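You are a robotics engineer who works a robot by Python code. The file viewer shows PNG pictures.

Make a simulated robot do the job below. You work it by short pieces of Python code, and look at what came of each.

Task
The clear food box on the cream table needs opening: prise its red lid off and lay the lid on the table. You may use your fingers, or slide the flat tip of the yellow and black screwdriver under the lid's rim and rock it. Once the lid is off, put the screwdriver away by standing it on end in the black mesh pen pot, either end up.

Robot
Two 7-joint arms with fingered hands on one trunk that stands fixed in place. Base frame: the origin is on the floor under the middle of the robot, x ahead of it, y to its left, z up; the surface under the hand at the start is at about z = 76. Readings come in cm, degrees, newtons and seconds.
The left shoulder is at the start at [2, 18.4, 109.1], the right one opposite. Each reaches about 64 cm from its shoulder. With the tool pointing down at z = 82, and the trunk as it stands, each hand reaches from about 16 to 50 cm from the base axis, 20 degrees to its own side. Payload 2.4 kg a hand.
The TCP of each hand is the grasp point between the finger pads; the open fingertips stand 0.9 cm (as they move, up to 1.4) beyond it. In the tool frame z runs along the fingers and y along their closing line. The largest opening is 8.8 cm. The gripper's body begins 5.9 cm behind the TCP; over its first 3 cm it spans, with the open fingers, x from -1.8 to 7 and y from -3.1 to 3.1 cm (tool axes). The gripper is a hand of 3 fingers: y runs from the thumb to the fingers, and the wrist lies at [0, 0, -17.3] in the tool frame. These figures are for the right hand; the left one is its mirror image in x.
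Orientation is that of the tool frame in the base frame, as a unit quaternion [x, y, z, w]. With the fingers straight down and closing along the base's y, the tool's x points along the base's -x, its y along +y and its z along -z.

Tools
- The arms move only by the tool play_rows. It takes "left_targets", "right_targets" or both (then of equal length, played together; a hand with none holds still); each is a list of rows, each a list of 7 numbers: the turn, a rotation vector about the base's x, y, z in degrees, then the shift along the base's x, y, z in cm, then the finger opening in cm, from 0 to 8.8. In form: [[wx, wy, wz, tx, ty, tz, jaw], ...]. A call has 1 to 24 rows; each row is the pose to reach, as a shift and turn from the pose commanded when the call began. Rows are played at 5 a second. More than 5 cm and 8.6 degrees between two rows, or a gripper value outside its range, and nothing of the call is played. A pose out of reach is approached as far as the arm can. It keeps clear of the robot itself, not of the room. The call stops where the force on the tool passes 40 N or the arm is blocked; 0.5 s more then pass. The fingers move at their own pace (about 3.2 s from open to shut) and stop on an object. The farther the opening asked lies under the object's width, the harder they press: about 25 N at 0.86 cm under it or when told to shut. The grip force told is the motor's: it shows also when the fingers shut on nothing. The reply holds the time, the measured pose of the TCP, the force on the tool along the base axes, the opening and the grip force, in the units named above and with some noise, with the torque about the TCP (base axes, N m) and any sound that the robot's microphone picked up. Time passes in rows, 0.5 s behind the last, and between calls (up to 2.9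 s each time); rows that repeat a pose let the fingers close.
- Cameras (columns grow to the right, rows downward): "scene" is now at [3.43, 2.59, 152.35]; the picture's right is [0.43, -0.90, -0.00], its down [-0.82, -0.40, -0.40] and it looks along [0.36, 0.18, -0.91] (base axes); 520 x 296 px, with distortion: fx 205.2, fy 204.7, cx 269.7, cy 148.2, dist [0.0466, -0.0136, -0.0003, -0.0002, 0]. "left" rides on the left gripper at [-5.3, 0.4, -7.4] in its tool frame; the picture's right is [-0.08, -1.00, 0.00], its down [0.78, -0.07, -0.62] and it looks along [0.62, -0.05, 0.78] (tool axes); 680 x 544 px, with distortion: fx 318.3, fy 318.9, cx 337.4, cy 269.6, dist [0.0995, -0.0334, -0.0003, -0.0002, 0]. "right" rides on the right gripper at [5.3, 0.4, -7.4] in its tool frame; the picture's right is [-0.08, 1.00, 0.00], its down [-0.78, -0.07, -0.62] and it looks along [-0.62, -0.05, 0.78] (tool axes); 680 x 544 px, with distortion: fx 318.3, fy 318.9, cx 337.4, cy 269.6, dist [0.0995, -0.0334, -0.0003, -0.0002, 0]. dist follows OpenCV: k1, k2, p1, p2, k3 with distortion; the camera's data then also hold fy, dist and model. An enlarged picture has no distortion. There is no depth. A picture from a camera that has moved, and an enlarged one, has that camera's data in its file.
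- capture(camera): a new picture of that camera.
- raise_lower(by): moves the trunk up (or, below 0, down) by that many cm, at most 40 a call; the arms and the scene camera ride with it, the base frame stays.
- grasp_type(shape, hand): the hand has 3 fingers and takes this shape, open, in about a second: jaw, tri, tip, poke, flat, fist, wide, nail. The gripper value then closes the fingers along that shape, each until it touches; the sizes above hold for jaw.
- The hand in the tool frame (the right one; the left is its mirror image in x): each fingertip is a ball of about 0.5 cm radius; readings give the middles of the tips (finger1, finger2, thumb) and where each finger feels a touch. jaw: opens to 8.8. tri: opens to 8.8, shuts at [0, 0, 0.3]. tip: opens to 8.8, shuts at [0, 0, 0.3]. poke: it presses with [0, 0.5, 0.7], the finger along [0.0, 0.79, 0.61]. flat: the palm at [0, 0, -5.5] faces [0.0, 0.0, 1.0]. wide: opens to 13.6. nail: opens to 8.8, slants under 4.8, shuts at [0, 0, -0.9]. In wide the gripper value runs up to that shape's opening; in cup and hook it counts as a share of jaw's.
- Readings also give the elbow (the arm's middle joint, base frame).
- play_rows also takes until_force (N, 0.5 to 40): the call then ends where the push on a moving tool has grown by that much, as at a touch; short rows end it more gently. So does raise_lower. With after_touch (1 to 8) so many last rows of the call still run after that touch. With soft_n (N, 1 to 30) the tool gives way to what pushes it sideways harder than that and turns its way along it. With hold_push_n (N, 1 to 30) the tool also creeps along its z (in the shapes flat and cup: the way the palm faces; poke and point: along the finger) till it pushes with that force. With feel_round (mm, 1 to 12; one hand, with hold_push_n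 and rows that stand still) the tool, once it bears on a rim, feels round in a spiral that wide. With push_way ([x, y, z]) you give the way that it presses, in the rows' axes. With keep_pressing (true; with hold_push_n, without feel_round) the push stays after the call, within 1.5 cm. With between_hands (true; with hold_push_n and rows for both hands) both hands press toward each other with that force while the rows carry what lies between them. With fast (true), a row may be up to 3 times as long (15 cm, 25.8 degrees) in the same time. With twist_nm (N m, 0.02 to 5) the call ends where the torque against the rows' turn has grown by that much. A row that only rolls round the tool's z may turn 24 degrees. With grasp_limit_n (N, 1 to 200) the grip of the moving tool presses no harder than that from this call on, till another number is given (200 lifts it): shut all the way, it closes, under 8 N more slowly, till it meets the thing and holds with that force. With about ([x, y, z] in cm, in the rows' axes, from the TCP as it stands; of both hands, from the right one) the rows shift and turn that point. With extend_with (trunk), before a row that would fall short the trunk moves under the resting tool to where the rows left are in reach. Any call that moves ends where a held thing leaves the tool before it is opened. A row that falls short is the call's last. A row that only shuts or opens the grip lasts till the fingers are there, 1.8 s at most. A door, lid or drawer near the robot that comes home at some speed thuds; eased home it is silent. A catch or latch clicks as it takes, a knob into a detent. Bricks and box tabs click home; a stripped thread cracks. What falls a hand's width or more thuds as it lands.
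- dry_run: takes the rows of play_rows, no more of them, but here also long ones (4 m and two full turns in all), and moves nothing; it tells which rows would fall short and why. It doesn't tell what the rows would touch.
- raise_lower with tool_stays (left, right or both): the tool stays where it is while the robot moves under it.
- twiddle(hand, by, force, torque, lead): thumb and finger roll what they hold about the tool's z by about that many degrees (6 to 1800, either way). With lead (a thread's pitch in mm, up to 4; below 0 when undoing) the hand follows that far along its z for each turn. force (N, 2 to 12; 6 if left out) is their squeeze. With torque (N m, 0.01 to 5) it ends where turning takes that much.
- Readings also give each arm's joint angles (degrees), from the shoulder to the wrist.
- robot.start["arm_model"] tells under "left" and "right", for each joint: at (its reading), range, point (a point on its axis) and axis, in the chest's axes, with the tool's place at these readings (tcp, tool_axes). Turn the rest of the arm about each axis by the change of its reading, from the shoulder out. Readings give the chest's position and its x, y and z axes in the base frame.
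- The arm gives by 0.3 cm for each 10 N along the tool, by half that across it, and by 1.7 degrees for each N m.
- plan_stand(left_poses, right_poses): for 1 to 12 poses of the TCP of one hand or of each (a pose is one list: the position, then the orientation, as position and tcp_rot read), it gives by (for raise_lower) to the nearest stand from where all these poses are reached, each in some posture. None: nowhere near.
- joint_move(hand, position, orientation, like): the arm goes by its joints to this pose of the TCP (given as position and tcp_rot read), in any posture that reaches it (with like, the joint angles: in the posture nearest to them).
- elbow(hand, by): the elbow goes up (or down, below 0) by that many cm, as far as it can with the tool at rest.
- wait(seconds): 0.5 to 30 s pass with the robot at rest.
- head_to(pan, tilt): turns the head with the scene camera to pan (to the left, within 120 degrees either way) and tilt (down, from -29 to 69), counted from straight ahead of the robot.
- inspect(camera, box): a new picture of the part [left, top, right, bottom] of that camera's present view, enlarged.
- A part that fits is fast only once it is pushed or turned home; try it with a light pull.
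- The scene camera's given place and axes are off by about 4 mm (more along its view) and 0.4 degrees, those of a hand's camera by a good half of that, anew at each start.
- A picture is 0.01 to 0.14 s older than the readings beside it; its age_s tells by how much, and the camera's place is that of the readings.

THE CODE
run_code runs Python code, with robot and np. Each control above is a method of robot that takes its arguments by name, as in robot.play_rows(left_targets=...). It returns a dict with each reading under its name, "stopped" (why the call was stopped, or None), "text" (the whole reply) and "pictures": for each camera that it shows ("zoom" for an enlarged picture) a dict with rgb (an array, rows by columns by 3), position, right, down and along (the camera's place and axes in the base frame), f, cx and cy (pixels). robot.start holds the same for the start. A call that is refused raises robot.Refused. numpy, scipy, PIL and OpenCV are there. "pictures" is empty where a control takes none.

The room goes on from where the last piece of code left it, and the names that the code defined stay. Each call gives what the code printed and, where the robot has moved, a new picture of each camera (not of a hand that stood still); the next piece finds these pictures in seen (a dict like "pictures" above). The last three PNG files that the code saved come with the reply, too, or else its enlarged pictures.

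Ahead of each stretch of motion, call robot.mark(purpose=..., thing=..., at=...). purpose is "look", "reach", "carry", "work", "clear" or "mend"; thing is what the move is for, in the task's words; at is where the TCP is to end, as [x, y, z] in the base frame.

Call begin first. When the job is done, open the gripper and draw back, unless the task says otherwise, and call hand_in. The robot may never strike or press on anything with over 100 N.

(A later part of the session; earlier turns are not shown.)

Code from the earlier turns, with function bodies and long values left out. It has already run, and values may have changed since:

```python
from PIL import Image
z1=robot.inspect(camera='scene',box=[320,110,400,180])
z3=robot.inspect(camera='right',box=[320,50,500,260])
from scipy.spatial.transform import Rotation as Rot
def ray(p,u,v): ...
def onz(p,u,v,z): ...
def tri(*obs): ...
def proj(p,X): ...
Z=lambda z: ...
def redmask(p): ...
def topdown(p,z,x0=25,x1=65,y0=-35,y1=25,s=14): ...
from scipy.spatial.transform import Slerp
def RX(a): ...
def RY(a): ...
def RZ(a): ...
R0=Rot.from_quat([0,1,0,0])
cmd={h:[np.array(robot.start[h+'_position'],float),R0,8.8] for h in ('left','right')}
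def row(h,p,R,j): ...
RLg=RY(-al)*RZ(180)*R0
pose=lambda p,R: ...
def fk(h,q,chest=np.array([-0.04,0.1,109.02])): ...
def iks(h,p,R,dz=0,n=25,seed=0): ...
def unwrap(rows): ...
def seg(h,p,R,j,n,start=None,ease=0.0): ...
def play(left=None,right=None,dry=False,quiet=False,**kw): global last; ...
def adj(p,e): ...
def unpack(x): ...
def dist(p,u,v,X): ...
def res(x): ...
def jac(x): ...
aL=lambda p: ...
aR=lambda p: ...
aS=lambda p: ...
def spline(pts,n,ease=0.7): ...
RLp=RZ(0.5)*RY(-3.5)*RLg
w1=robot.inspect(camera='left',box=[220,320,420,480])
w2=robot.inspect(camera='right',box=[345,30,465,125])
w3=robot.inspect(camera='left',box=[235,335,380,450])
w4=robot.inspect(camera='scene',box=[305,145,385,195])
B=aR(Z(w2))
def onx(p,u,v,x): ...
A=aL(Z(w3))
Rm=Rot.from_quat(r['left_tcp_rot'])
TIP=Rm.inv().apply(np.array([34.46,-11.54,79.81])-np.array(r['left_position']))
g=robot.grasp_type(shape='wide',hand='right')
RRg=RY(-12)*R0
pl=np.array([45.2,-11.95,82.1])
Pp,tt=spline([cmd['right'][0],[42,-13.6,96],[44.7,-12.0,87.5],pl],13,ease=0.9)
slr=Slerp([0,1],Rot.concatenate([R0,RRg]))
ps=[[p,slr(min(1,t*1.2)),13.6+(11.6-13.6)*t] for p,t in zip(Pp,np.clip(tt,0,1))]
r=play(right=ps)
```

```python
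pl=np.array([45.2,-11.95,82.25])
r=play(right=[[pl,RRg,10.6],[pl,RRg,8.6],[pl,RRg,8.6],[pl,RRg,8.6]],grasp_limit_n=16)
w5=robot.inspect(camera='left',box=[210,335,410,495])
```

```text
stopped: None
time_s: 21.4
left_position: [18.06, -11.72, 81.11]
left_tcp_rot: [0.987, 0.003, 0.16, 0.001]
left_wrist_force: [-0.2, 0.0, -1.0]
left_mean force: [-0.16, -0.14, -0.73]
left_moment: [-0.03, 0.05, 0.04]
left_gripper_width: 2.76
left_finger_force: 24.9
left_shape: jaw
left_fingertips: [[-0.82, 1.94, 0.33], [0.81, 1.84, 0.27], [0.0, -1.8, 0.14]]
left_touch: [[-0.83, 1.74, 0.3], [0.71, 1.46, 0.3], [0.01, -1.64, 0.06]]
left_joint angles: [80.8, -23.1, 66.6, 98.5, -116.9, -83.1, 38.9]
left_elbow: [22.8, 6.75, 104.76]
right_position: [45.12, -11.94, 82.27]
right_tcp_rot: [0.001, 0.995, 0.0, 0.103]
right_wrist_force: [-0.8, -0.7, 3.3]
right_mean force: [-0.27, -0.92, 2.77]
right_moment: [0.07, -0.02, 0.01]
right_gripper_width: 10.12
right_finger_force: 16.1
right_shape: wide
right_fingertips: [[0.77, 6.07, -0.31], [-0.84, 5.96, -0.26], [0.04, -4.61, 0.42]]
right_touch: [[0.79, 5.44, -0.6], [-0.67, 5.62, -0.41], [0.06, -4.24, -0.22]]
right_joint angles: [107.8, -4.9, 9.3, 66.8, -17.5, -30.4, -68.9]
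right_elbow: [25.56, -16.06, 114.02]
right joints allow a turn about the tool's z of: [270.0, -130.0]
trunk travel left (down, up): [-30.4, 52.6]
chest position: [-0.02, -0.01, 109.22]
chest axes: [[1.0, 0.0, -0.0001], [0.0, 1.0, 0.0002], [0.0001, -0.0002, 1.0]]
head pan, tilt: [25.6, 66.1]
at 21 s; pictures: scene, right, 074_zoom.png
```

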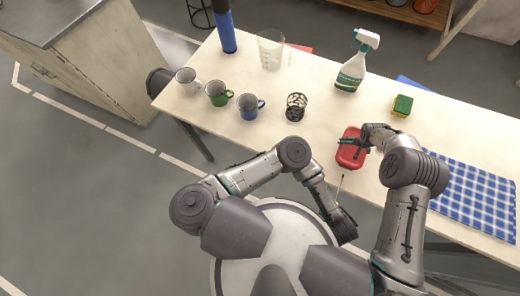

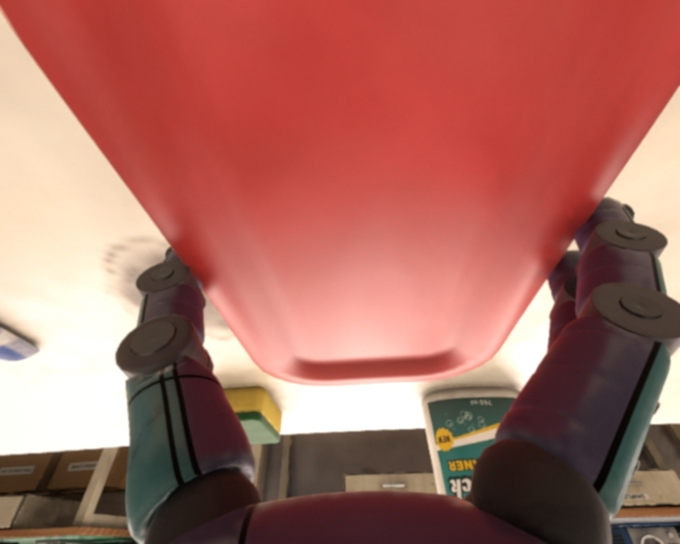

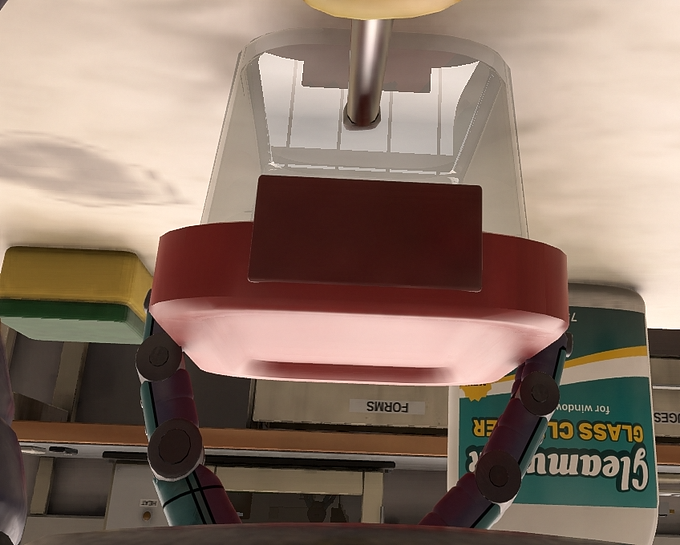

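```python
A=aL(Z(w5));print('tab',onx(A,259,175,36.53).round(2),onx(A,482,186,36.53).round(2))
def Lpose(tip,pitch,roll=0,j=1.8):
    R=RY(-(pitch+4.2))*RX(roll)*RLp
    return [np.array(tip,float)-R.apply(TIP),R,j]
def tipnow(r): return (np.array(r['left_position'])+Rot.from_quat(r['left_tcp_rot']).apply(TIP)).round(2)
print(cmd['left'][0]+RLp.apply(TIP),tipnow(r))
ps=[Lpose([35.0,-11.5,79.8],-2),Lpose([35.5,-11.45,79.87],0),Lpose([36.0,-11.4,79.95],2)]+[Lpose([x,-11.4,79.95],2) for x in (36.4,36.8,37.1,37.35,37.55,37.75,37.95,38.15)]
play(left=ps+[Lpose([37.6,-11.4,80.4],a) for a in (10,15,20,22,10,-10,-20,-30)],dry=True)
robot.mark(purpose='work',thing='red lid',at=list(map(float,ps[-1][0])))
r=play(left=ps,until_force=2.0)
print(tipnow(r))
w6=robot.inspect(camera='left',box=[230,290,400,426])
w7=robot.inspect(camera='scene',box=[305,140,385,190])
```

```text
tab [ 36.53 -13.74  80.34] [36.53 -8.77 80.33]
[ 34.60124246 -11.55277185  79.73421007] [ 34.46 -11.53  79.82]
every row is in reach
left fingertips at the last pose, as now bent (base frame): [[22.5, -13.5, 88.5], [24.1, -13.4, 88.3], [23.3, -9.8, 88.5]]
stopped: stopped in row 11 (left hand): the force on the tool changed by as much as was asked; the commanded pose now lies on the row's line, as far along as the tool got
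time_s: 24.4
left_position: [21.32, -11.69, 79.35]
left_tcp_rot: [0.977, 0.002, 0.214, -0.002]
left_wrist_force: [-0.3, -0.4, -0.4]
left_moment: [-0.01, 0.04, 0.06]
left_gripper_width: 2.76
left_finger_force: 25.3
left_shape: jaw
left_fingertips: [[-0.82, 1.94, 0.33], [0.81, 1.84, 0.27], [0.0, -1.8, 0.14]]
left_touch: [[-0.74, 1.71, 0.31], [0.7, 1.41, 0.29], [-0.01, -1.61, 0.06]]
left_joint angles: [74.1, -20.9, 66.0, 93.4, -127.8, -86.8, 34.0]
left_elbow: [22.31, 7.57, 102.18]
right_position: [45.05, -11.9, 82.25]
right_tcp_rot: [0.002, 0.995, -0.001, 0.102]
right_wrist_force: [0.9, 0.1, 2.7]
right_moment: [0.03, 0.05, 0.02]
right_gripper_width: 10.19
right_finger_force: 16.0
right_shape: wide
right_fingertips: [[0.77, 6.07, -0.31], [-0.84, 5.96, -0.26], [-0.07, -4.42, 0.37]]
right_touch: [[0.8, 5.61, -0.72], [-0.68, 5.61, -0.36], [-0.01, -4.31, -0.16]]
right_joint angles: [107.7, -4.9, 9.4, 66.5, -17.5, -30.8, -68.9]
right_elbow: [25.46, -16.14, 113.81]
left joints allow a turn about the tool's z of: [210.0, -160.0]
trunk travel left (down, up): [-30.5, 52.5]
chest position: [0.0, -0.0, 109.19]
chest axes: [[1.0, 0.0, -0.0002], [0.0, 1.0, 0.0001], [0.0002, -0.0001, 1.0]]
head pan, tilt: [25.6, 66.1]
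stopped in row 11 (left hand): the force on the tool changed by as much as was asked; the commanded pose now lies on the row's line, as far along as the tool got
[ 37.76 -11.51  79.87]
at 24 s; pictures: scene, left, 078_zoom.png, 079_zoom.png
```

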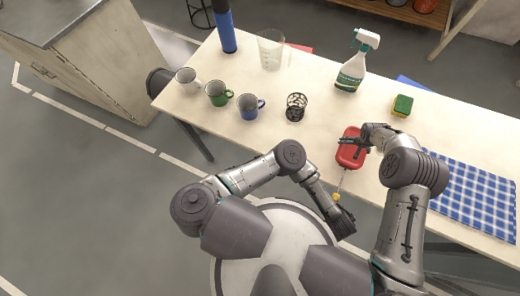

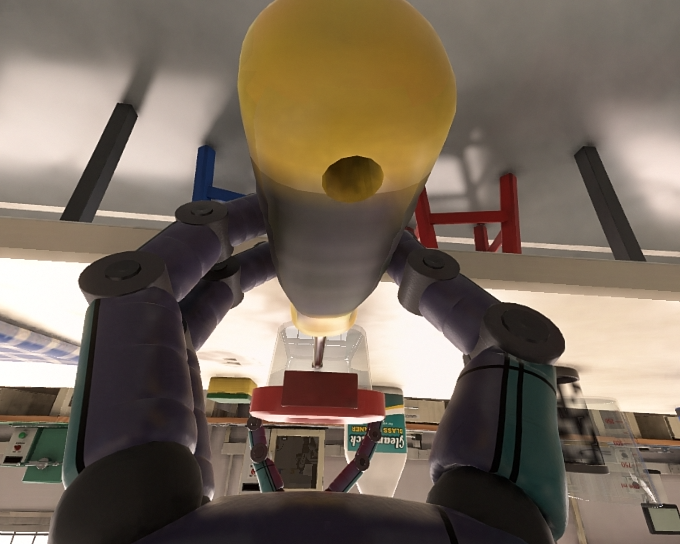

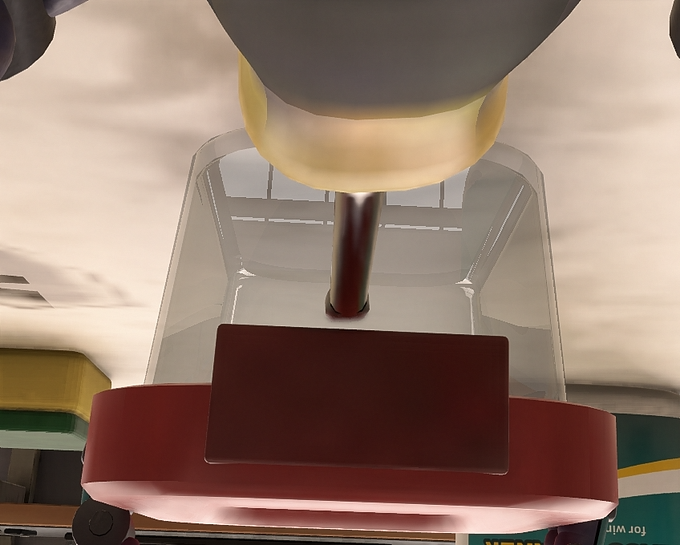

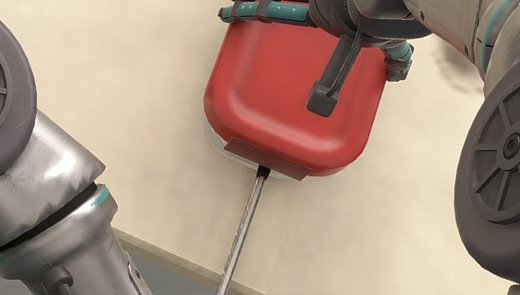

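```python
ps=[Lpose([37.76-0.08*t,-11.5,80.1+0.75*t],2+16*t) for t in np.linspace(1/8,1,8)]
robot.mark(purpose='work',thing='red lid',at=list(map(float,ps[-1][0])))
r=play(left=ps,until_force=8.0)
print(tipnow(r))
w6=robot.inspect(camera='left',box=[230,290,400,426])
w7=robot.inspect(camera='scene',box=[305,140,385,190])
```

```text
stopped: None
time_s: 26.5
left_position: [21.93, -11.68, 75.85]
left_tcp_rot: [0.938, 0.005, 0.346, 0.004]
left_wrist_force: [-4.2, 0.3, -1.7]
left_moment: [0.02, 0.08, 0.03]
left_gripper_width: 2.76
left_finger_force: 25.1
left_shape: jaw
left_fingertips: [[-0.82, 1.94, 0.33], [0.81, 1.84, 0.27], [0.0, -1.8, 0.14]]
left_touch: [[-0.88, 1.77, 0.25], [0.73, 1.48, 0.34], [0.0, -1.64, 0.14]]
left_joint angles: [60.5, -23.5, 57.4, 86.4, -150.7, -94.3, 37.7]
left_elbow: [19.52, 7.05, 97.42]
right_position: [45.09, -11.91, 82.26]
right_tcp_rot: [0.001, 0.995, 0.001, 0.102]
right_wrist_force: [3.8, -0.2, 1.0]
right_moment: [0.05, -0.03, -0.02]
right_gripper_width: 9.8
right_finger_force: 16.7
right_shape: wide
right_fingertips: [[0.77, 6.07, -0.31], [-0.84, 5.96, -0.26], [-0.07, -4.42, 0.37]]
right_touch: [[0.72, 5.62, -0.73], [-0.69, 5.61, -0.46], [0.04, -4.2, -0.19]]
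right_joint angles: [107.7, -4.9, 9.4, 66.3, -17.5, -30.8, -68.9]
right_elbow: [25.46, -16.14, 113.81]
left joints allow a turn about the tool's z of: [210.0, -140.0]
trunk travel left (down, up): [-30.5, 52.5]
chest position: [0.0, -0.0, 109.18]
chest axes: [[1.0, 0.0, -0.0002], [0.0, 1.0, 0.0001], [0.0002, -0.0001, 1.0]]
head pan, tilt: [25.6, 66.1]
[ 37.61 -11.42  80.82]
at 27 s; pictures: scene, right, left, 082_zoom.png, 083_zoom.png
```

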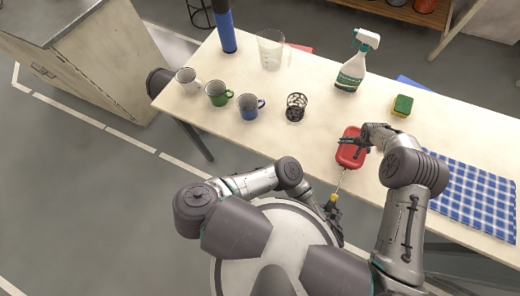

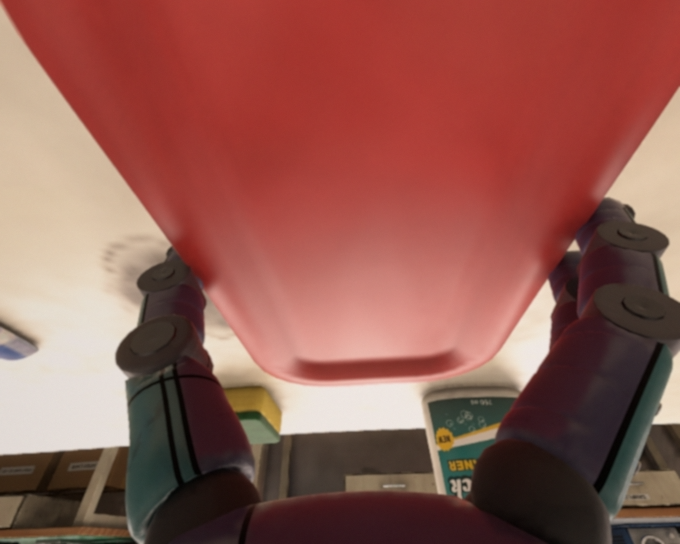

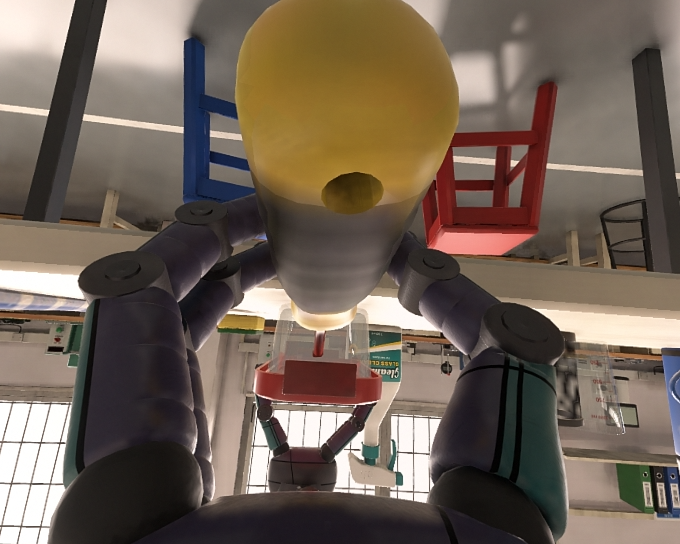

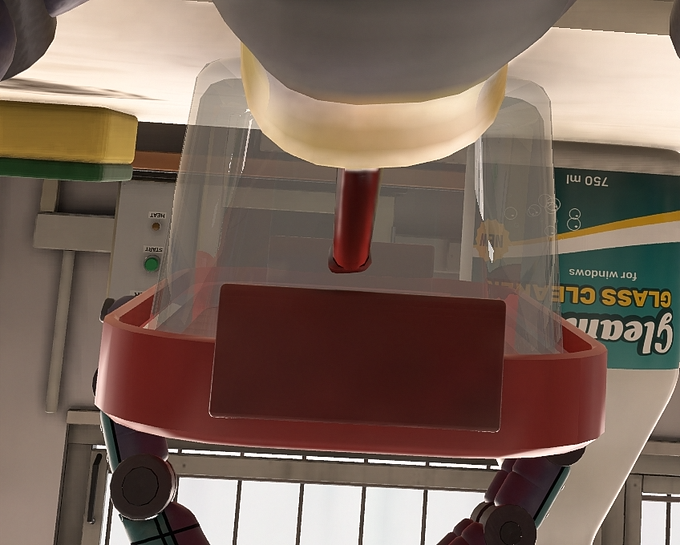

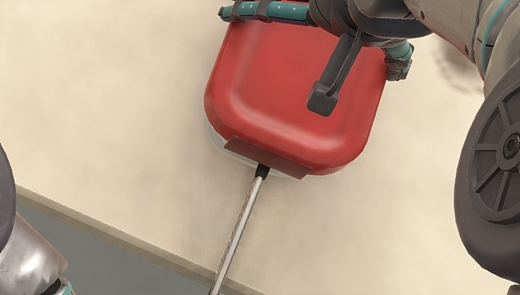

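```python
def retip(p,u,v,r):
    global TIP
    o,d=ray(aL(p),u,v);c=np.array(r['left_position']);L=np.linalg.norm(TIP)
    b=d@(o-c);t=-b+np.sqrt(b*b-((o-c)@(o-c)-L*L));X=o+t*d
    TIP=Rot.from_quat(r['left_tcp_rot']).inv().apply(X-c);print('tip',X.round(2),'TIP',TIP.round(2));return X
retip(Z(w6),350,272,r)
A=aL(Z(w6));print('tab',onx(A,220,284,36.55).round(2),onx(A,506,299,36.55).round(2))
p,R,j=cmd['left']
ps=[[p+np.array(d),R,j] for d in ([-0.25,0,0],[-0.33,0,0.3],[-0.38,0,0.6],[-0.42,0,0.9])]
robot.mark(purpose='work',thing='red lid',at=list(map(float,ps[-1][0])))
r=play(left=ps,quiet=True)
def brief(r):
    print('stopped',r['stopped'])
    for l in r['text'].split('\n'):
        if not any(k in l for k in ('joint','elbow','chest','trunk','head','shape')): print(l)
brief(r);print(tipnow(r))
w6=robot.inspect(camera='left',box=[250,310,390,422])
```

```text
tip [ 37.85 -11.47  79.98] TIP [14.79 -0.06  7.2 ]
tab [ 36.55 -13.71  80.22] [36.55 -8.75 80.17]
stopped None
time_s: 27.7
left_position: [21.64, -11.73, 76.77]
left_tcp_rot: [0.938, 0.005, 0.346, 0.004]
left_wrist_force: [0.0, -0.1, -1.1]
left_moment: [0.03, 0.08, 0.0]
left_gripper_width: 2.76
left_finger_force: 25.4
left_fingertips: [[-0.82, 1.94, 0.33], [0.81, 1.84, 0.27], [0.0, -1.8, 0.14]]
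left_touch: [[-0.8, 1.66, 0.27], [0.72, 1.43, 0.3], [-0.02, -1.64, 0.13]]
right_position: [45.03, -11.9, 82.25]
right_tcp_rot: [0.001, 0.995, 0.0, 0.102]
right_wrist_force: [0.3, 0.4, 1.5]
right_moment: [0.06, 0.03, -0.03]
right_gripper_width: 9.8
right_finger_force: 16.0
right_fingertips: [[0.77, 6.07, -0.31], [-0.84, 5.96, -0.26], [-0.07, -4.42, 0.37]]
right_touch: [[0.8, 5.65, -0.71], [-0.7, 5.59, -0.39], [-0.06, -4.21, -0.21]]
[ 37.56 -11.52  80.9 ]
at 28 s; pictures: scene, left, 086_zoom.png
```

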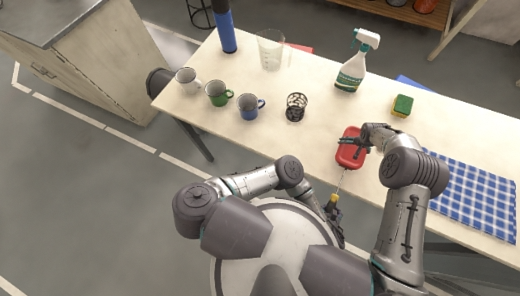

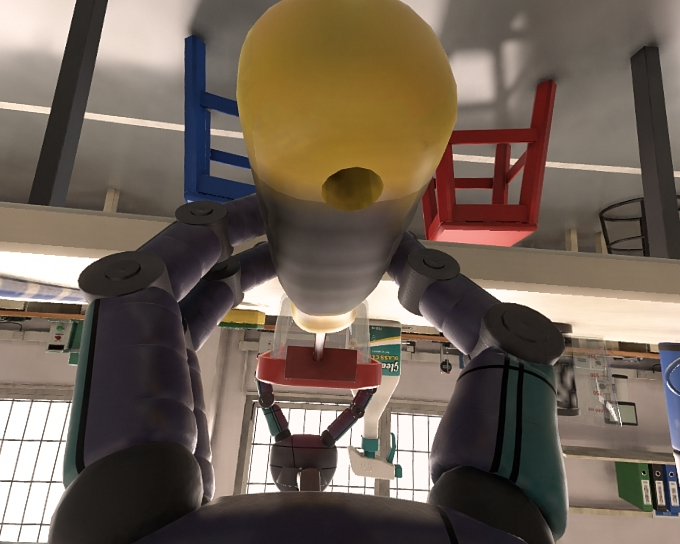

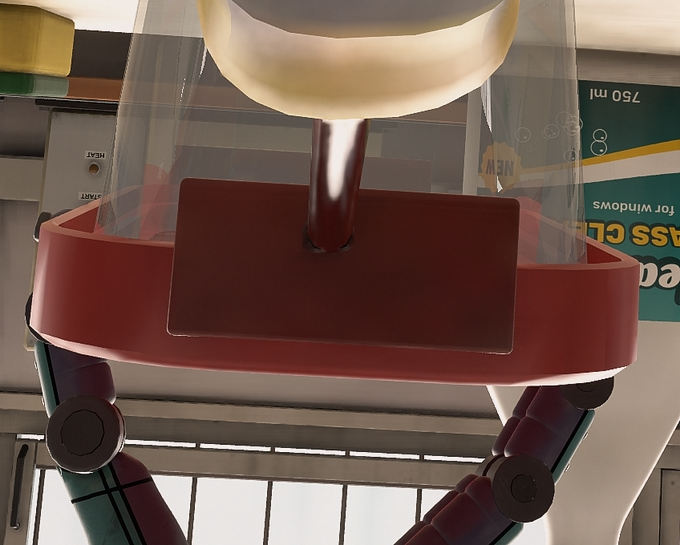

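```python
X=retip(Z(w6),329,256,r)
p,R,j=cmd['left']
ps=[]
for k,a in enumerate([0,3,6,9,12,15,18,21,24,27,30,33]):
    Rk=RY(a)*R;tk=X+np.array([0.33,0,-0.2*a/33])
    ps.append([tk-Rk.apply(TIP),Rk,j])
robot.mark(purpose='work',thing='red lid',at=list(map(float,ps[-1][0])))
r=play(left=ps,quiet=True,until_force=18)
brief(r);print(tipnow(r))
w6=robot.inspect(camera='left',box=[235,300,405,436])
w7=robot.inspect(camera='scene',box=[305,135,385,185])
```

```text
tip [ 37.48 -11.46  81.22] TIP [14.94 -0.11  6.9 ]
stopped None
time_s: 32.0
left_position: [22.03, -11.64, 86.06]
left_tcp_rot: [0.998, 0.005, 0.066, 0.001]
left_wrist_force: [0.4, -1.2, -1.6]
left_moment: [0.04, 0.06, 0.01]
left_gripper_width: 2.74
left_finger_force: 24.6
left_fingertips: [[-0.82, 1.94, 0.33], [0.81, 1.7, 0.31], [-0.04, -1.96, 0.24]]
left_touch: [[-0.85, 1.62, 0.27], [0.77, 1.59, 0.24], [0.05, -1.59, 0.23]]
right_position: [45.03, -11.9, 82.25]
right_tcp_rot: [0.001, 0.995, 0.0, 0.102]
right_wrist_force: [0.5, 0.5, 1.7]
right_moment: [0.06, 0.0, 0.03]
right_gripper_width: 9.79
right_finger_force: 16.0
right_fingertips: [[0.77, 6.07, -0.31], [-0.84, 5.97, -0.3], [-0.07, -4.42, 0.37]]
right_touch: [[0.8, 5.62, -0.69], [-0.68, 5.59, -0.43], [0.04, -4.21, -0.22]]
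[ 37.74 -11.39  81.19]
at 32 s; pictures: scene, left, 089_zoom.png, 090_zoom.png
```

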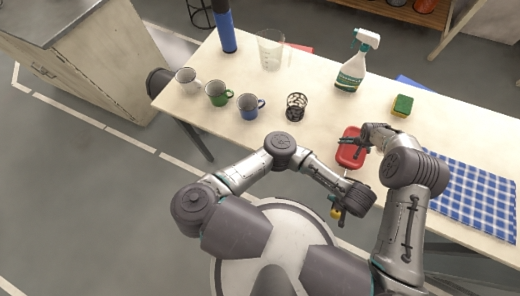

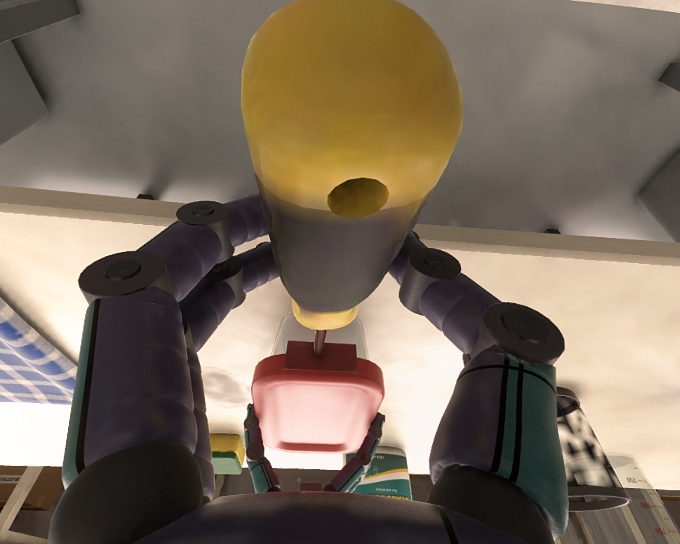

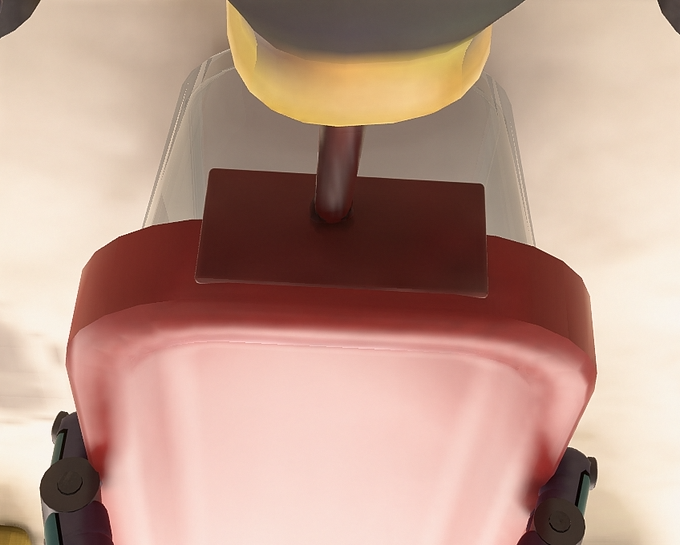

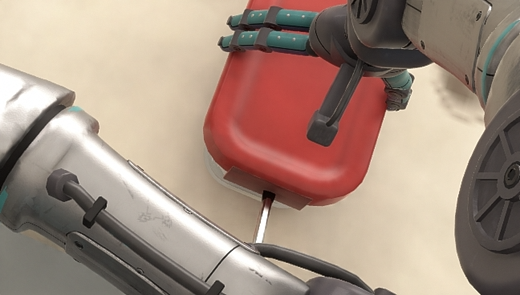

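```python
wb=w6
p,R,j=cmd['right']
robot.mark(purpose='work',thing='red lid',at=list(map(float,p+[0,0,1.1])))
r=play(right=[[p+np.array([0,0,d]),R,j] for d in (0.3,0.7,1.1)],quiet=True)
brief(r)
w6=robot.inspect(camera='left',box=[235,300,405,436])
w7=robot.inspect(camera='scene',box=[305,135,385,185])
```

```text
stopped None
time_s: 32.8
left_position: [22.04, -11.64, 86.05]
left_tcp_rot: [0.998, 0.006, 0.066, 0.0]
left_wrist_force: [-0.6, -0.2, 0.3]
left_moment: [0.01, 0.04, -0.02]
left_gripper_width: 2.74
left_finger_force: 24.9
left_fingertips: [[-0.83, 1.79, 0.31], [0.81, 1.7, 0.31], [-0.04, -1.96, 0.24]]
left_touch: [[-0.84, 1.59, 0.33], [0.67, 1.48, 0.33], [-0.06, -1.58, 0.19]]
right_position: [45.13, -11.82, 83.31]
right_tcp_rot: [0.0, 0.995, -0.001, 0.103]
right_wrist_force: [0.9, -1.4, -0.5]
right_moment: [-0.01, 0.0, 0.01]
right_gripper_width: 9.77
right_finger_force: 16.0
right_fingertips: [[0.85, 5.87, -0.32], [-0.79, 5.84, -0.28], [-0.07, -4.42, 0.37]]
right_touch: [[0.74, 5.58, -0.57], [-0.76, 5.61, -0.31], [0.08, -4.2, -0.15]]
at 33 s; pictures: scene, right, 093_zoom.png, 094_zoom.png
```

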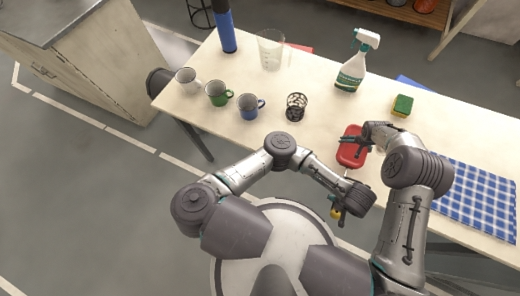

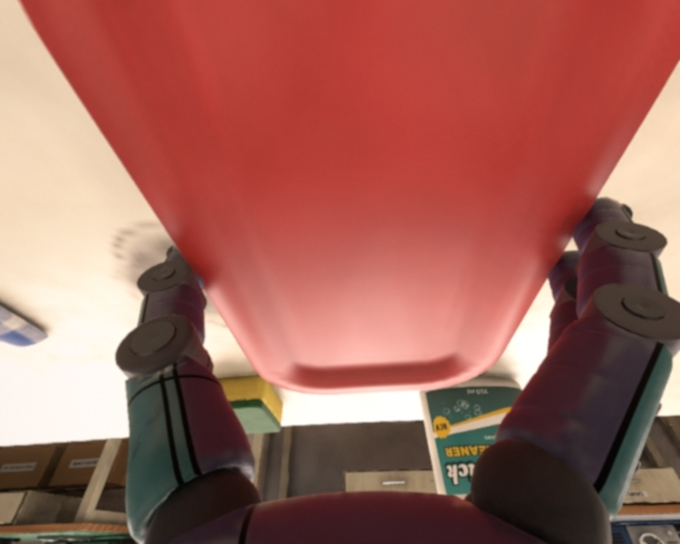

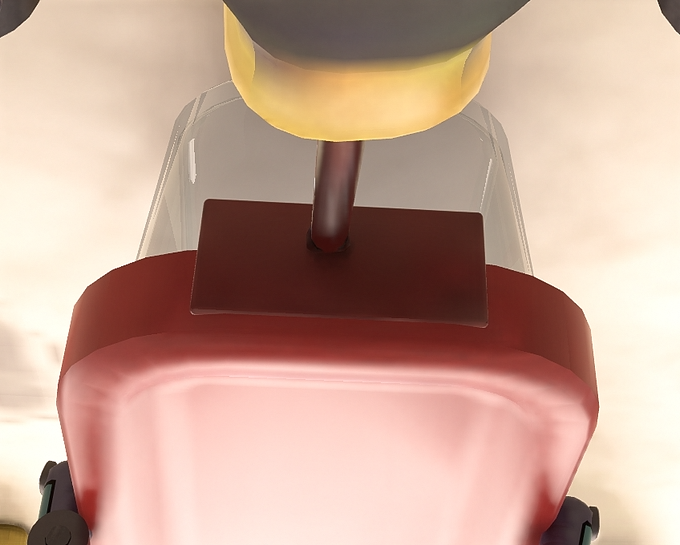

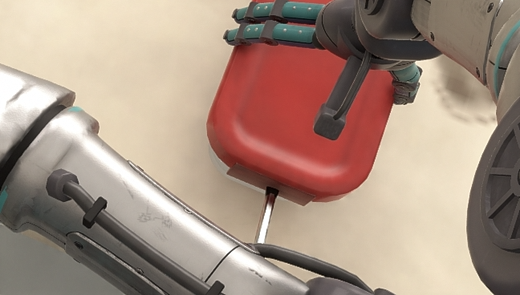

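```python
pL,RL,j=cmd['left'];pR,RR,jr=cmd['right']
X0=pL+RL.apply(TIP);X1=np.array([37.35,-11.35,81.35])
N=9;ps=[];pr=[]
for k in range(1,N+1):
    t=k/N;Rk=RY(-36*t)*RL;tk=X0+(X1-X0)*np.array([min(1,3*t),t,t])
    ps.append([tk-Rk.apply(TIP),Rk,j]);pr.append([pR+np.array([0,0,-1.25*min(1,2*t)]),RR,jr])
play(left=ps,right=pr,dry=True)
robot.mark(purpose='work',thing='red lid',at=list(map(float,ps[-1][0])))
r=play(left=ps,right=pr,quiet=True);brief(r);print(tipnow(r))
pL,RL,j=cmd['left'];d=RL.apply(TIP);d/=np.linalg.norm(d);print(d)
r=play(left=[[pL+d*s,RL,j] for s in (0.25,0.45,0.6,0.72,0.84,0.96,1.08)],quiet=True,until_force=13)
brief(r);print(tipnow(r))
w6=robot.inspect(camera='left',box=[250,300,390,412])
```

```text
every row is in reach
left fingertips at the last pose, as now bent (base frame): [[21.4, -13.4, 75.4], [22.6, -13.2, 76.5], [21.9, -9.7, 76.0]]
right fingertips at the last pose, as now bent (base frame): [[44.3, -6.0, 82.2], [45.8, -6.0, 82.5], [45.2, -16.4, 81.7]]
stopped None
time_s: 35.4
left_position: [21.9, -11.57, 76.13]
left_tcp_rot: [0.928, 0.006, 0.372, 0.001]
left_wrist_force: [-0.4, 0.1, -1.1]
left_moment: [0.01, 0.02, 0.02]
left_gripper_width: 2.74
left_finger_force: 24.9
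left_fingertips: [[-0.83, 1.79, 0.31], [0.81, 1.7, 0.31], [-0.04, -1.96, 0.24]]
left_touch: [[-0.79, 1.59, 0.36], [0.76, 1.5, 0.31], [-0.01, -1.59, 0.24]]
right_position: [45.19, -11.74, 82.16]
right_tcp_rot: [0.001, 0.995, 0.001, 0.102]
right_wrist_force: [-0.1, -0.8, 4.3]
right_moment: [0.12, -0.02, 0.0]
right_gripper_width: 9.8
right_finger_force: 16.4
right_fingertips: [[0.85, 5.87, -0.32], [-0.79, 5.84, -0.28], [0.03, -4.59, 0.32]]
right_touch: [[0.84, 5.55, -0.72], [-0.77, 5.61, -0.45], [0.02, -4.25, -0.24]]
[ 37.46 -11.26  81.46]
[0.9458731  0.01549216 0.32416674]
stopped None
time_s: 37.0
left_position: [22.49, -11.82, 76.36]
left_tcp_rot: [0.93, 0.006, 0.368, 0.0]
left_wrist_force: [-10.2, 0.3, -4.9]
left_moment: [0.0, 0.12, 0.05]
left_gripper_width: 2.74
left_finger_force: 25.0
left_fingertips: [[-0.83, 1.79, 0.31], [0.81, 1.7, 0.31], [-0.04, -1.96, 0.24]]
left_touch: [[-0.82, 1.63, 0.32], [0.7, 1.47, 0.25], [0.02, -1.68, 0.17]]
right_position: [45.4, -11.77, 82.34]
right_tcp_rot: [0.002, 0.994, 0.0, 0.105]
right_wrist_force: [9.4, -0.1, 5.5]
right_moment: [0.06, 0.07, -0.03]
right_gripper_width: 9.8
right_finger_force: 15.5
right_fingertips: [[0.85, 5.87, -0.32], [-0.79, 5.84, -0.28], [0.03, -4.59, 0.32]]
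right_touch: [[0.83, 5.53, -0.71], [-0.69, 5.62, -0.34], [-0.01, -4.19, -0.25]]
[ 38.1  -11.51  81.55]
at 37 s; pictures: scene, right, left, 099_zoom.png
```

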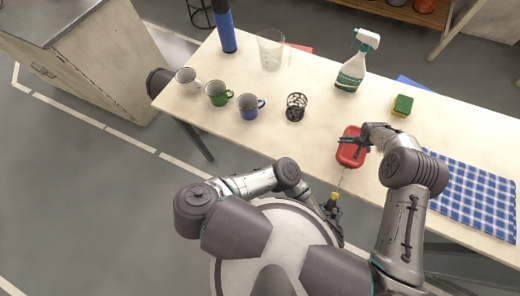

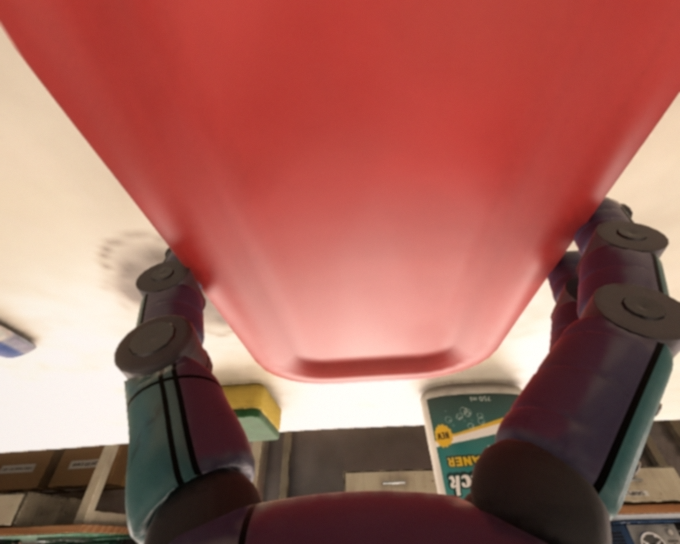

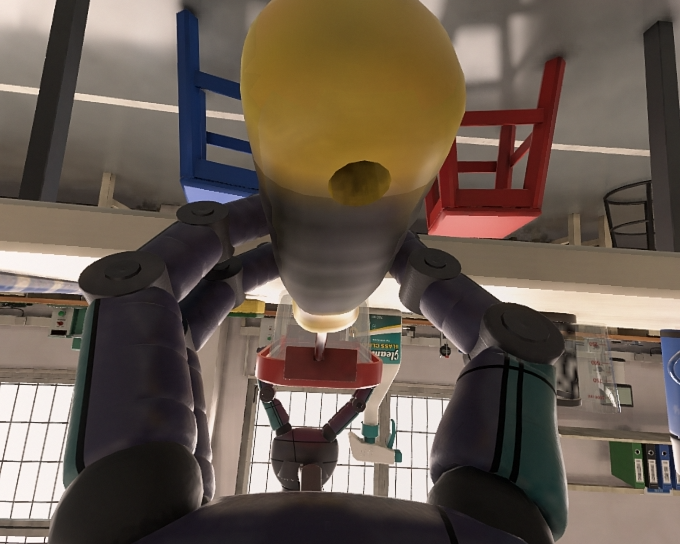

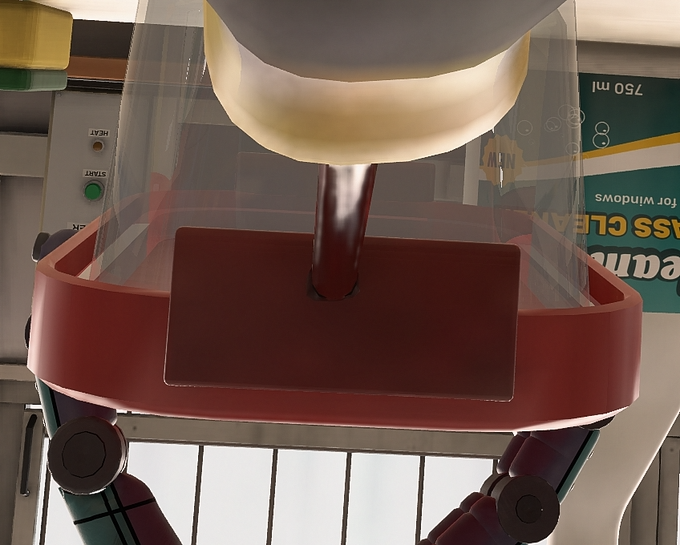

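```python
pL,RL,j=cmd['left'];X0=pL+RL.apply(TIP)
ps=[]
for a in np.arange(2.5,33,2.5):
    Rk=RY(a)*RL;ps.append([X0-Rk.apply(TIP),Rk,j])
robot.mark(purpose='work',thing='red lid',at=list(map(float,ps[-1][0])))
r=play(left=ps,quiet=True,hold_push_n=13,push_way=[1,0,0])
brief(r);print(tipnow(r))
w6=robot.inspect(camera='left',box=[235,300,405,436])
w7=robot.inspect(camera='scene',box=[305,135,385,185])
```

```text
stopped None
time_s: 40.1
left_position: [22.28, -11.74, 85.6]
left_tcp_rot: [0.995, 0.005, 0.096, 0.002]
left_wrist_force: [-5.5, 0.4, 0.5]
left_moment: [-0.02, 0.11, 0.02]
left_gripper_width: 2.74
left_finger_force: 24.9
left_fingertips: [[-0.83, 1.79, 0.31], [0.81, 1.7, 0.31], [-0.04, -1.96, 0.24]]
left_touch: [[-0.78, 1.61, 0.29], [0.72, 1.52, 0.27], [-0.04, -1.6, 0.21]]
right_position: [45.3, -11.87, 82.23]
right_tcp_rot: [0.001, 0.995, 0.0, 0.104]
right_wrist_force: [7.9, -0.2, 2.5]
right_moment: [0.08, 0.04, 0.01]
right_gripper_width: 9.85
right_finger_force: 15.7
right_fingertips: [[0.85, 5.87, -0.32], [-0.79, 5.84, -0.28], [0.03, -4.59, 0.32]]
right_touch: [[0.85, 5.51, -0.69], [-0.66, 5.56, -0.4], [-0.04, -4.19, -0.23]]
[ 38.26 -11.49  81.69]
at 40 s; pictures: scene, left, 102_zoom.png, 103_zoom.png
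```

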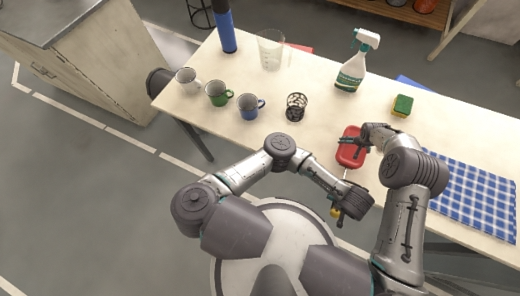

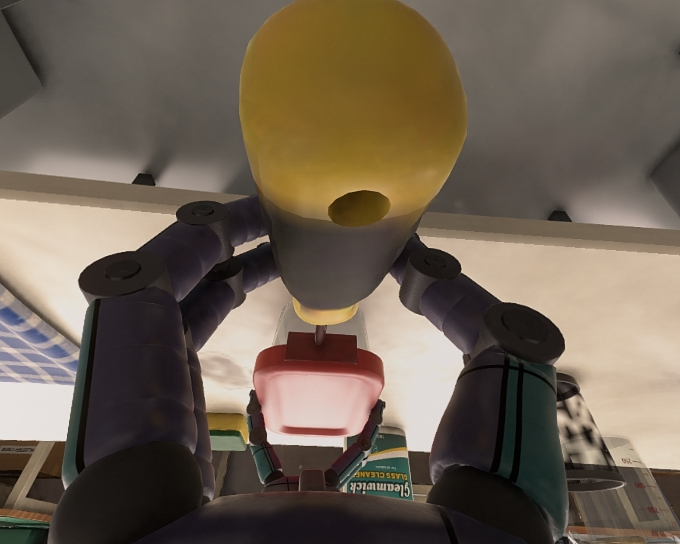

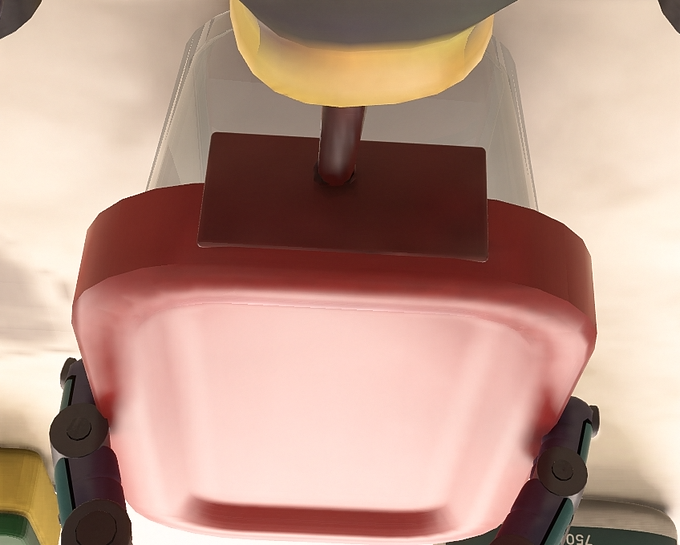

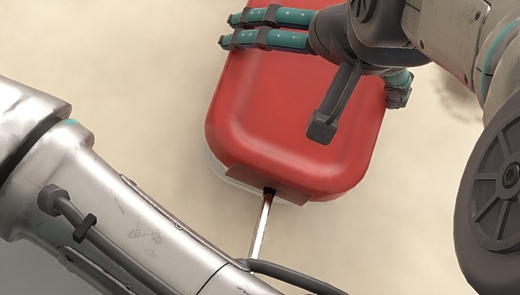

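```python
pL,RL,j=cmd['left'];pR,RR,jr=cmd['right']
robot.mark(purpose='work',thing='red lid',at=list(map(float,pR+[0,0,1.0])))
r=play(left=[[pL+np.array([-d,0,0]),RL,j] for d in (0.4,0.7,0.7,0.7)],right=[[pR+np.array([0,0,d]),RR,jr] for d in (0.05,0.25,0.65,1.0)],quiet=True)
brief(r)
w6=robot.inspect(camera='left',box=[235,300,405,436])
w7=robot.inspect(camera='scene',box=[305,135,385,185])
```

```text
stopped None
time_s: 41.3
left_position: [21.87, -11.63, 85.63]
left_tcp_rot: [0.995, 0.005, 0.098, 0.002]
left_wrist_force: [-0.8, 0.7, -1.0]
left_moment: [0.02, 0.04, 0.04]
left_gripper_width: 2.77
left_finger_force: 25.1
left_fingertips: [[-0.83, 1.79, 0.31], [0.81, 1.7, 0.31], [-0.04, -1.96, 0.24]]
left_touch: [[-0.76, 1.56, 0.29], [0.64, 1.54, 0.36], [-0.05, -1.62, 0.23]]
right_position: [45.16, -11.96, 82.98]
right_tcp_rot: [0.001, 0.995, -0.002, 0.102]
right_wrist_force: [1.1, -0.1, -1.1]
right_moment: [0.0, -0.01, -0.02]
right_gripper_width: 9.78
right_finger_force: 16.5
right_fingertips: [[0.85, 5.87, -0.32], [-0.79, 5.84, -0.28], [0.01, -4.48, 0.36]]
right_touch: [[0.86, 5.61, -0.61], [-0.73, 5.6, -0.28], [-0.05, -4.2, -0.24]]
at 41 s; pictures: scene, right, left, 106_zoom.png, 107_zoom.png
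```

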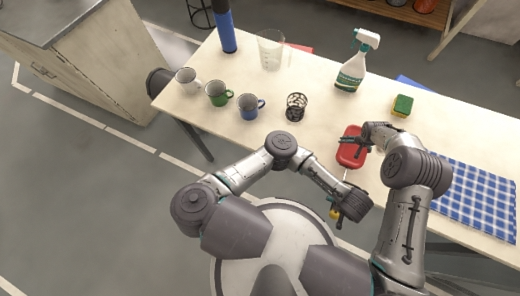

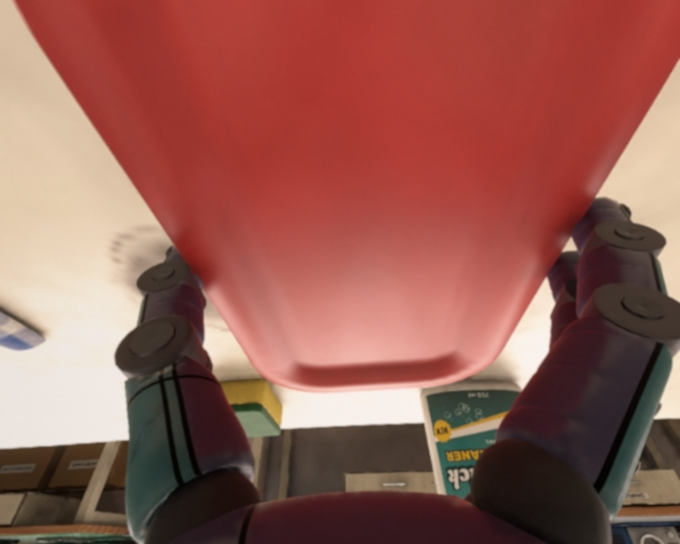

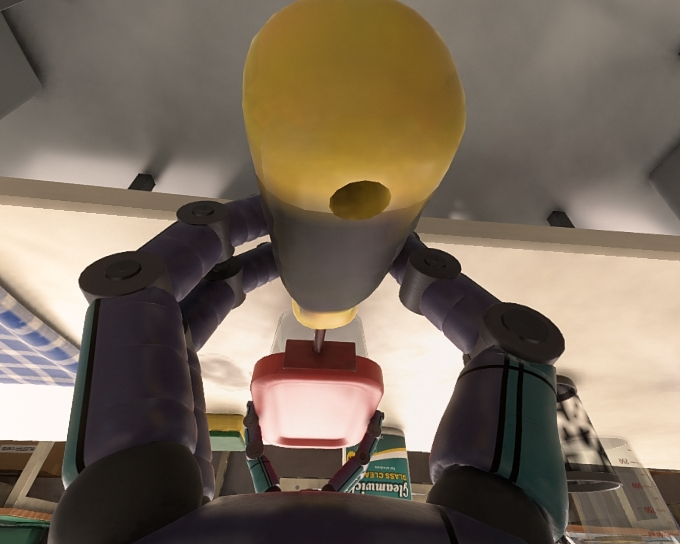

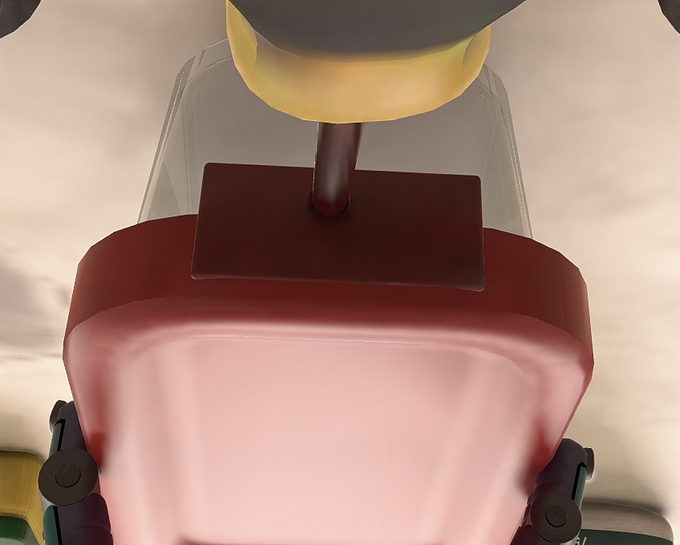

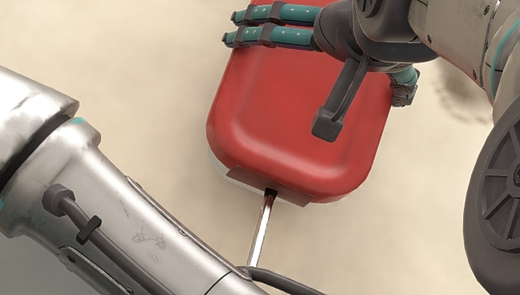

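```python
Rbody=RY(-82)*R0
pbody=np.array([41.3,-11.3,78.7])
Rlay=RZ(90)*RY(-5.5)*RLg
print('tip rel at lay',Rlay.apply(TIP).round(2))
RRv=RY(4)*R0
Rpot=RZ(-50)*RY(-72)*R0
Lp=dict(lay=pose([35.5,4,77.85],Rlay),body=pose(pbody,Rbody),prebody=pose([32,-11.3,80],Rbody),pot1=pose([53,15,104],Rpot),pot2=pose([53,15,92.5],Rpot))
for n,P_ in Lp.items(): print(n,robot.plan_stand(left_poses=[P_])['text'])
print(robot.plan_stand(left_poses=list(Lp.values()),right_poses=[pose([40.8,-11.3,82],RRv),pose([40.8,-11.3,87],RRv),pose([37,-25.5,77.5],RRv)])['text'])
for dz in (-8,-14):
    for n in ('lay','body'):
        P_=Lp[n];print(dz,n)
        for q,e in iks('left',np.array(P_[:3]),Rot.from_quat(P_[3:]),dz,n=8): print('   ',q,e)
print(r['left_joint angles'])
```

```text
tip rel at lay [-0.11 16.41 -1.23]
lay by: -10.0
body by: -10.0
prebody by: -10.0
pot1 by: 0.0
pot2 by: -10.0
by: -10.0
-8 lay
    [114. -17.  30.  74. -45. -62.  59.] [ 23.  10. 108.]
    [ 115.  -19.   27.   74.  140.   60. -123.] [ 23.   9. 108.]
    [ 116.  -22.   24.   74.  144.   58. -126.] [ 23.   9. 109.]
-8 body
    [  57.  -16.   78.   62.  158.  -83. -165.] [20.  9. 88.]
    [ 53. -16.  83.  62. -28.  82.  11.] [20. 10. 87.]
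    [  50.  -15.   88.   62.  148.  -80. -171.] [19. 10. 86.]
-14 lay
    [121. -11.  40.  76. -48. -71.  59.] [ 23.  12. 105.]
    [ 118.   -7.   45.   76.  125.   75. -117.] [ 24.  14. 104.]
    [ 119.   -8.   44.   76.  127.   74. -118.] [ 23.  13. 105.]
-14 body
    [ 56. -13.  92.  75. -27.  87.  -1.] [21. 11. 82.]
    [ 80. -18.  65.  75.   6.  92.  24.] [23.  9. 90.]
    [  88.  -22.   55.   75. -162.  -90. -146.] [23.  8. 93.]
[72.8, -14.0, 86.8, 95.4, -117.3, -96.1, 19.3]
at 41 s; pictures: scene
```

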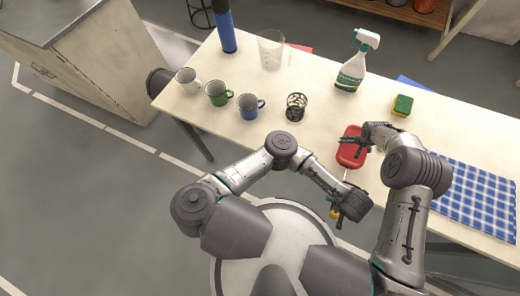

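```python
pL,RL,j=cmd['left'];pR,RR,jr=cmd['right']
RRv=RX(-4)*RY(4)*R0;pl2=np.array([41.0,-11.95,81.85])
N=17
Pp,tt=spline([pL,[19.4,-11.0,86.6],[20.5,-5,88.8],[27,1.5,90.8],[35.5,4,91.2]],N,ease=0.6)
sl=Slerp([0,1],Rot.concatenate([RL,Rlay]))
ps=[[p,sl(float(np.clip((k-1)/(N-2),0,1))),j] for k,p in enumerate(Pp)]
print(np.array([q[0]+q[1].apply(TIP) for q in ps]).round(1))
pd=pR+np.array([0,0,-0.95])
pr=[[pR+np.array([0,0,-0.5]),RR,jr],[pd,RR,jr],[pd,RR,9.6],[pd,RR,10.2],[pd+[0,0.1,0],RR,10.8],[pd+[0,0.2,0],RR,11.4],[pd+[0,0.3,0],RR,11.8]]
pr+=seg('right',pl2+[0,0.3,0],RRv,11.8,N-len(pr),start=pr[-1],ease=0.9)
play(left=ps,right=pr,dry=True)
```

```text
[[ 36.8 -11.3  82. ]
 [ 35.8 -11.   82.4]
 [ 35.   -8.7  83.1]
 [ 34.5  -5.8  83.8]
 [ 34.4  -2.4  84.6]
 [ 34.8   1.2  85.4]
 [ 35.2   4.7  86.1]
 [ 35.6   7.9  86.9]
 [ 36.   10.7  87.5]
 [ 36.4  13.   88.1]
 [ 36.8  15.   88.6]
 [ 37.1  16.6  88.9]
 [ 37.3  17.9  89.2]
 [ 37.2  18.9  89.4]
 [ 36.9  19.7  89.6]
 [ 36.3  20.2  89.8]
 [ 35.4  20.4  90. ]]
every row is in reach
left fingertips at the last pose, as now bent (base frame): [[37.6, 3.5, 90.7], [37.5, 5.0, 91.2], [33.9, 4.2, 91.0]]
right fingertips at the last pose, as now bent (base frame): [[40.1, -5.7, 81.8], [41.7, -5.7, 81.7], [40.9, -16.1, 81.8]]
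at 41 s; pictures: scene
```

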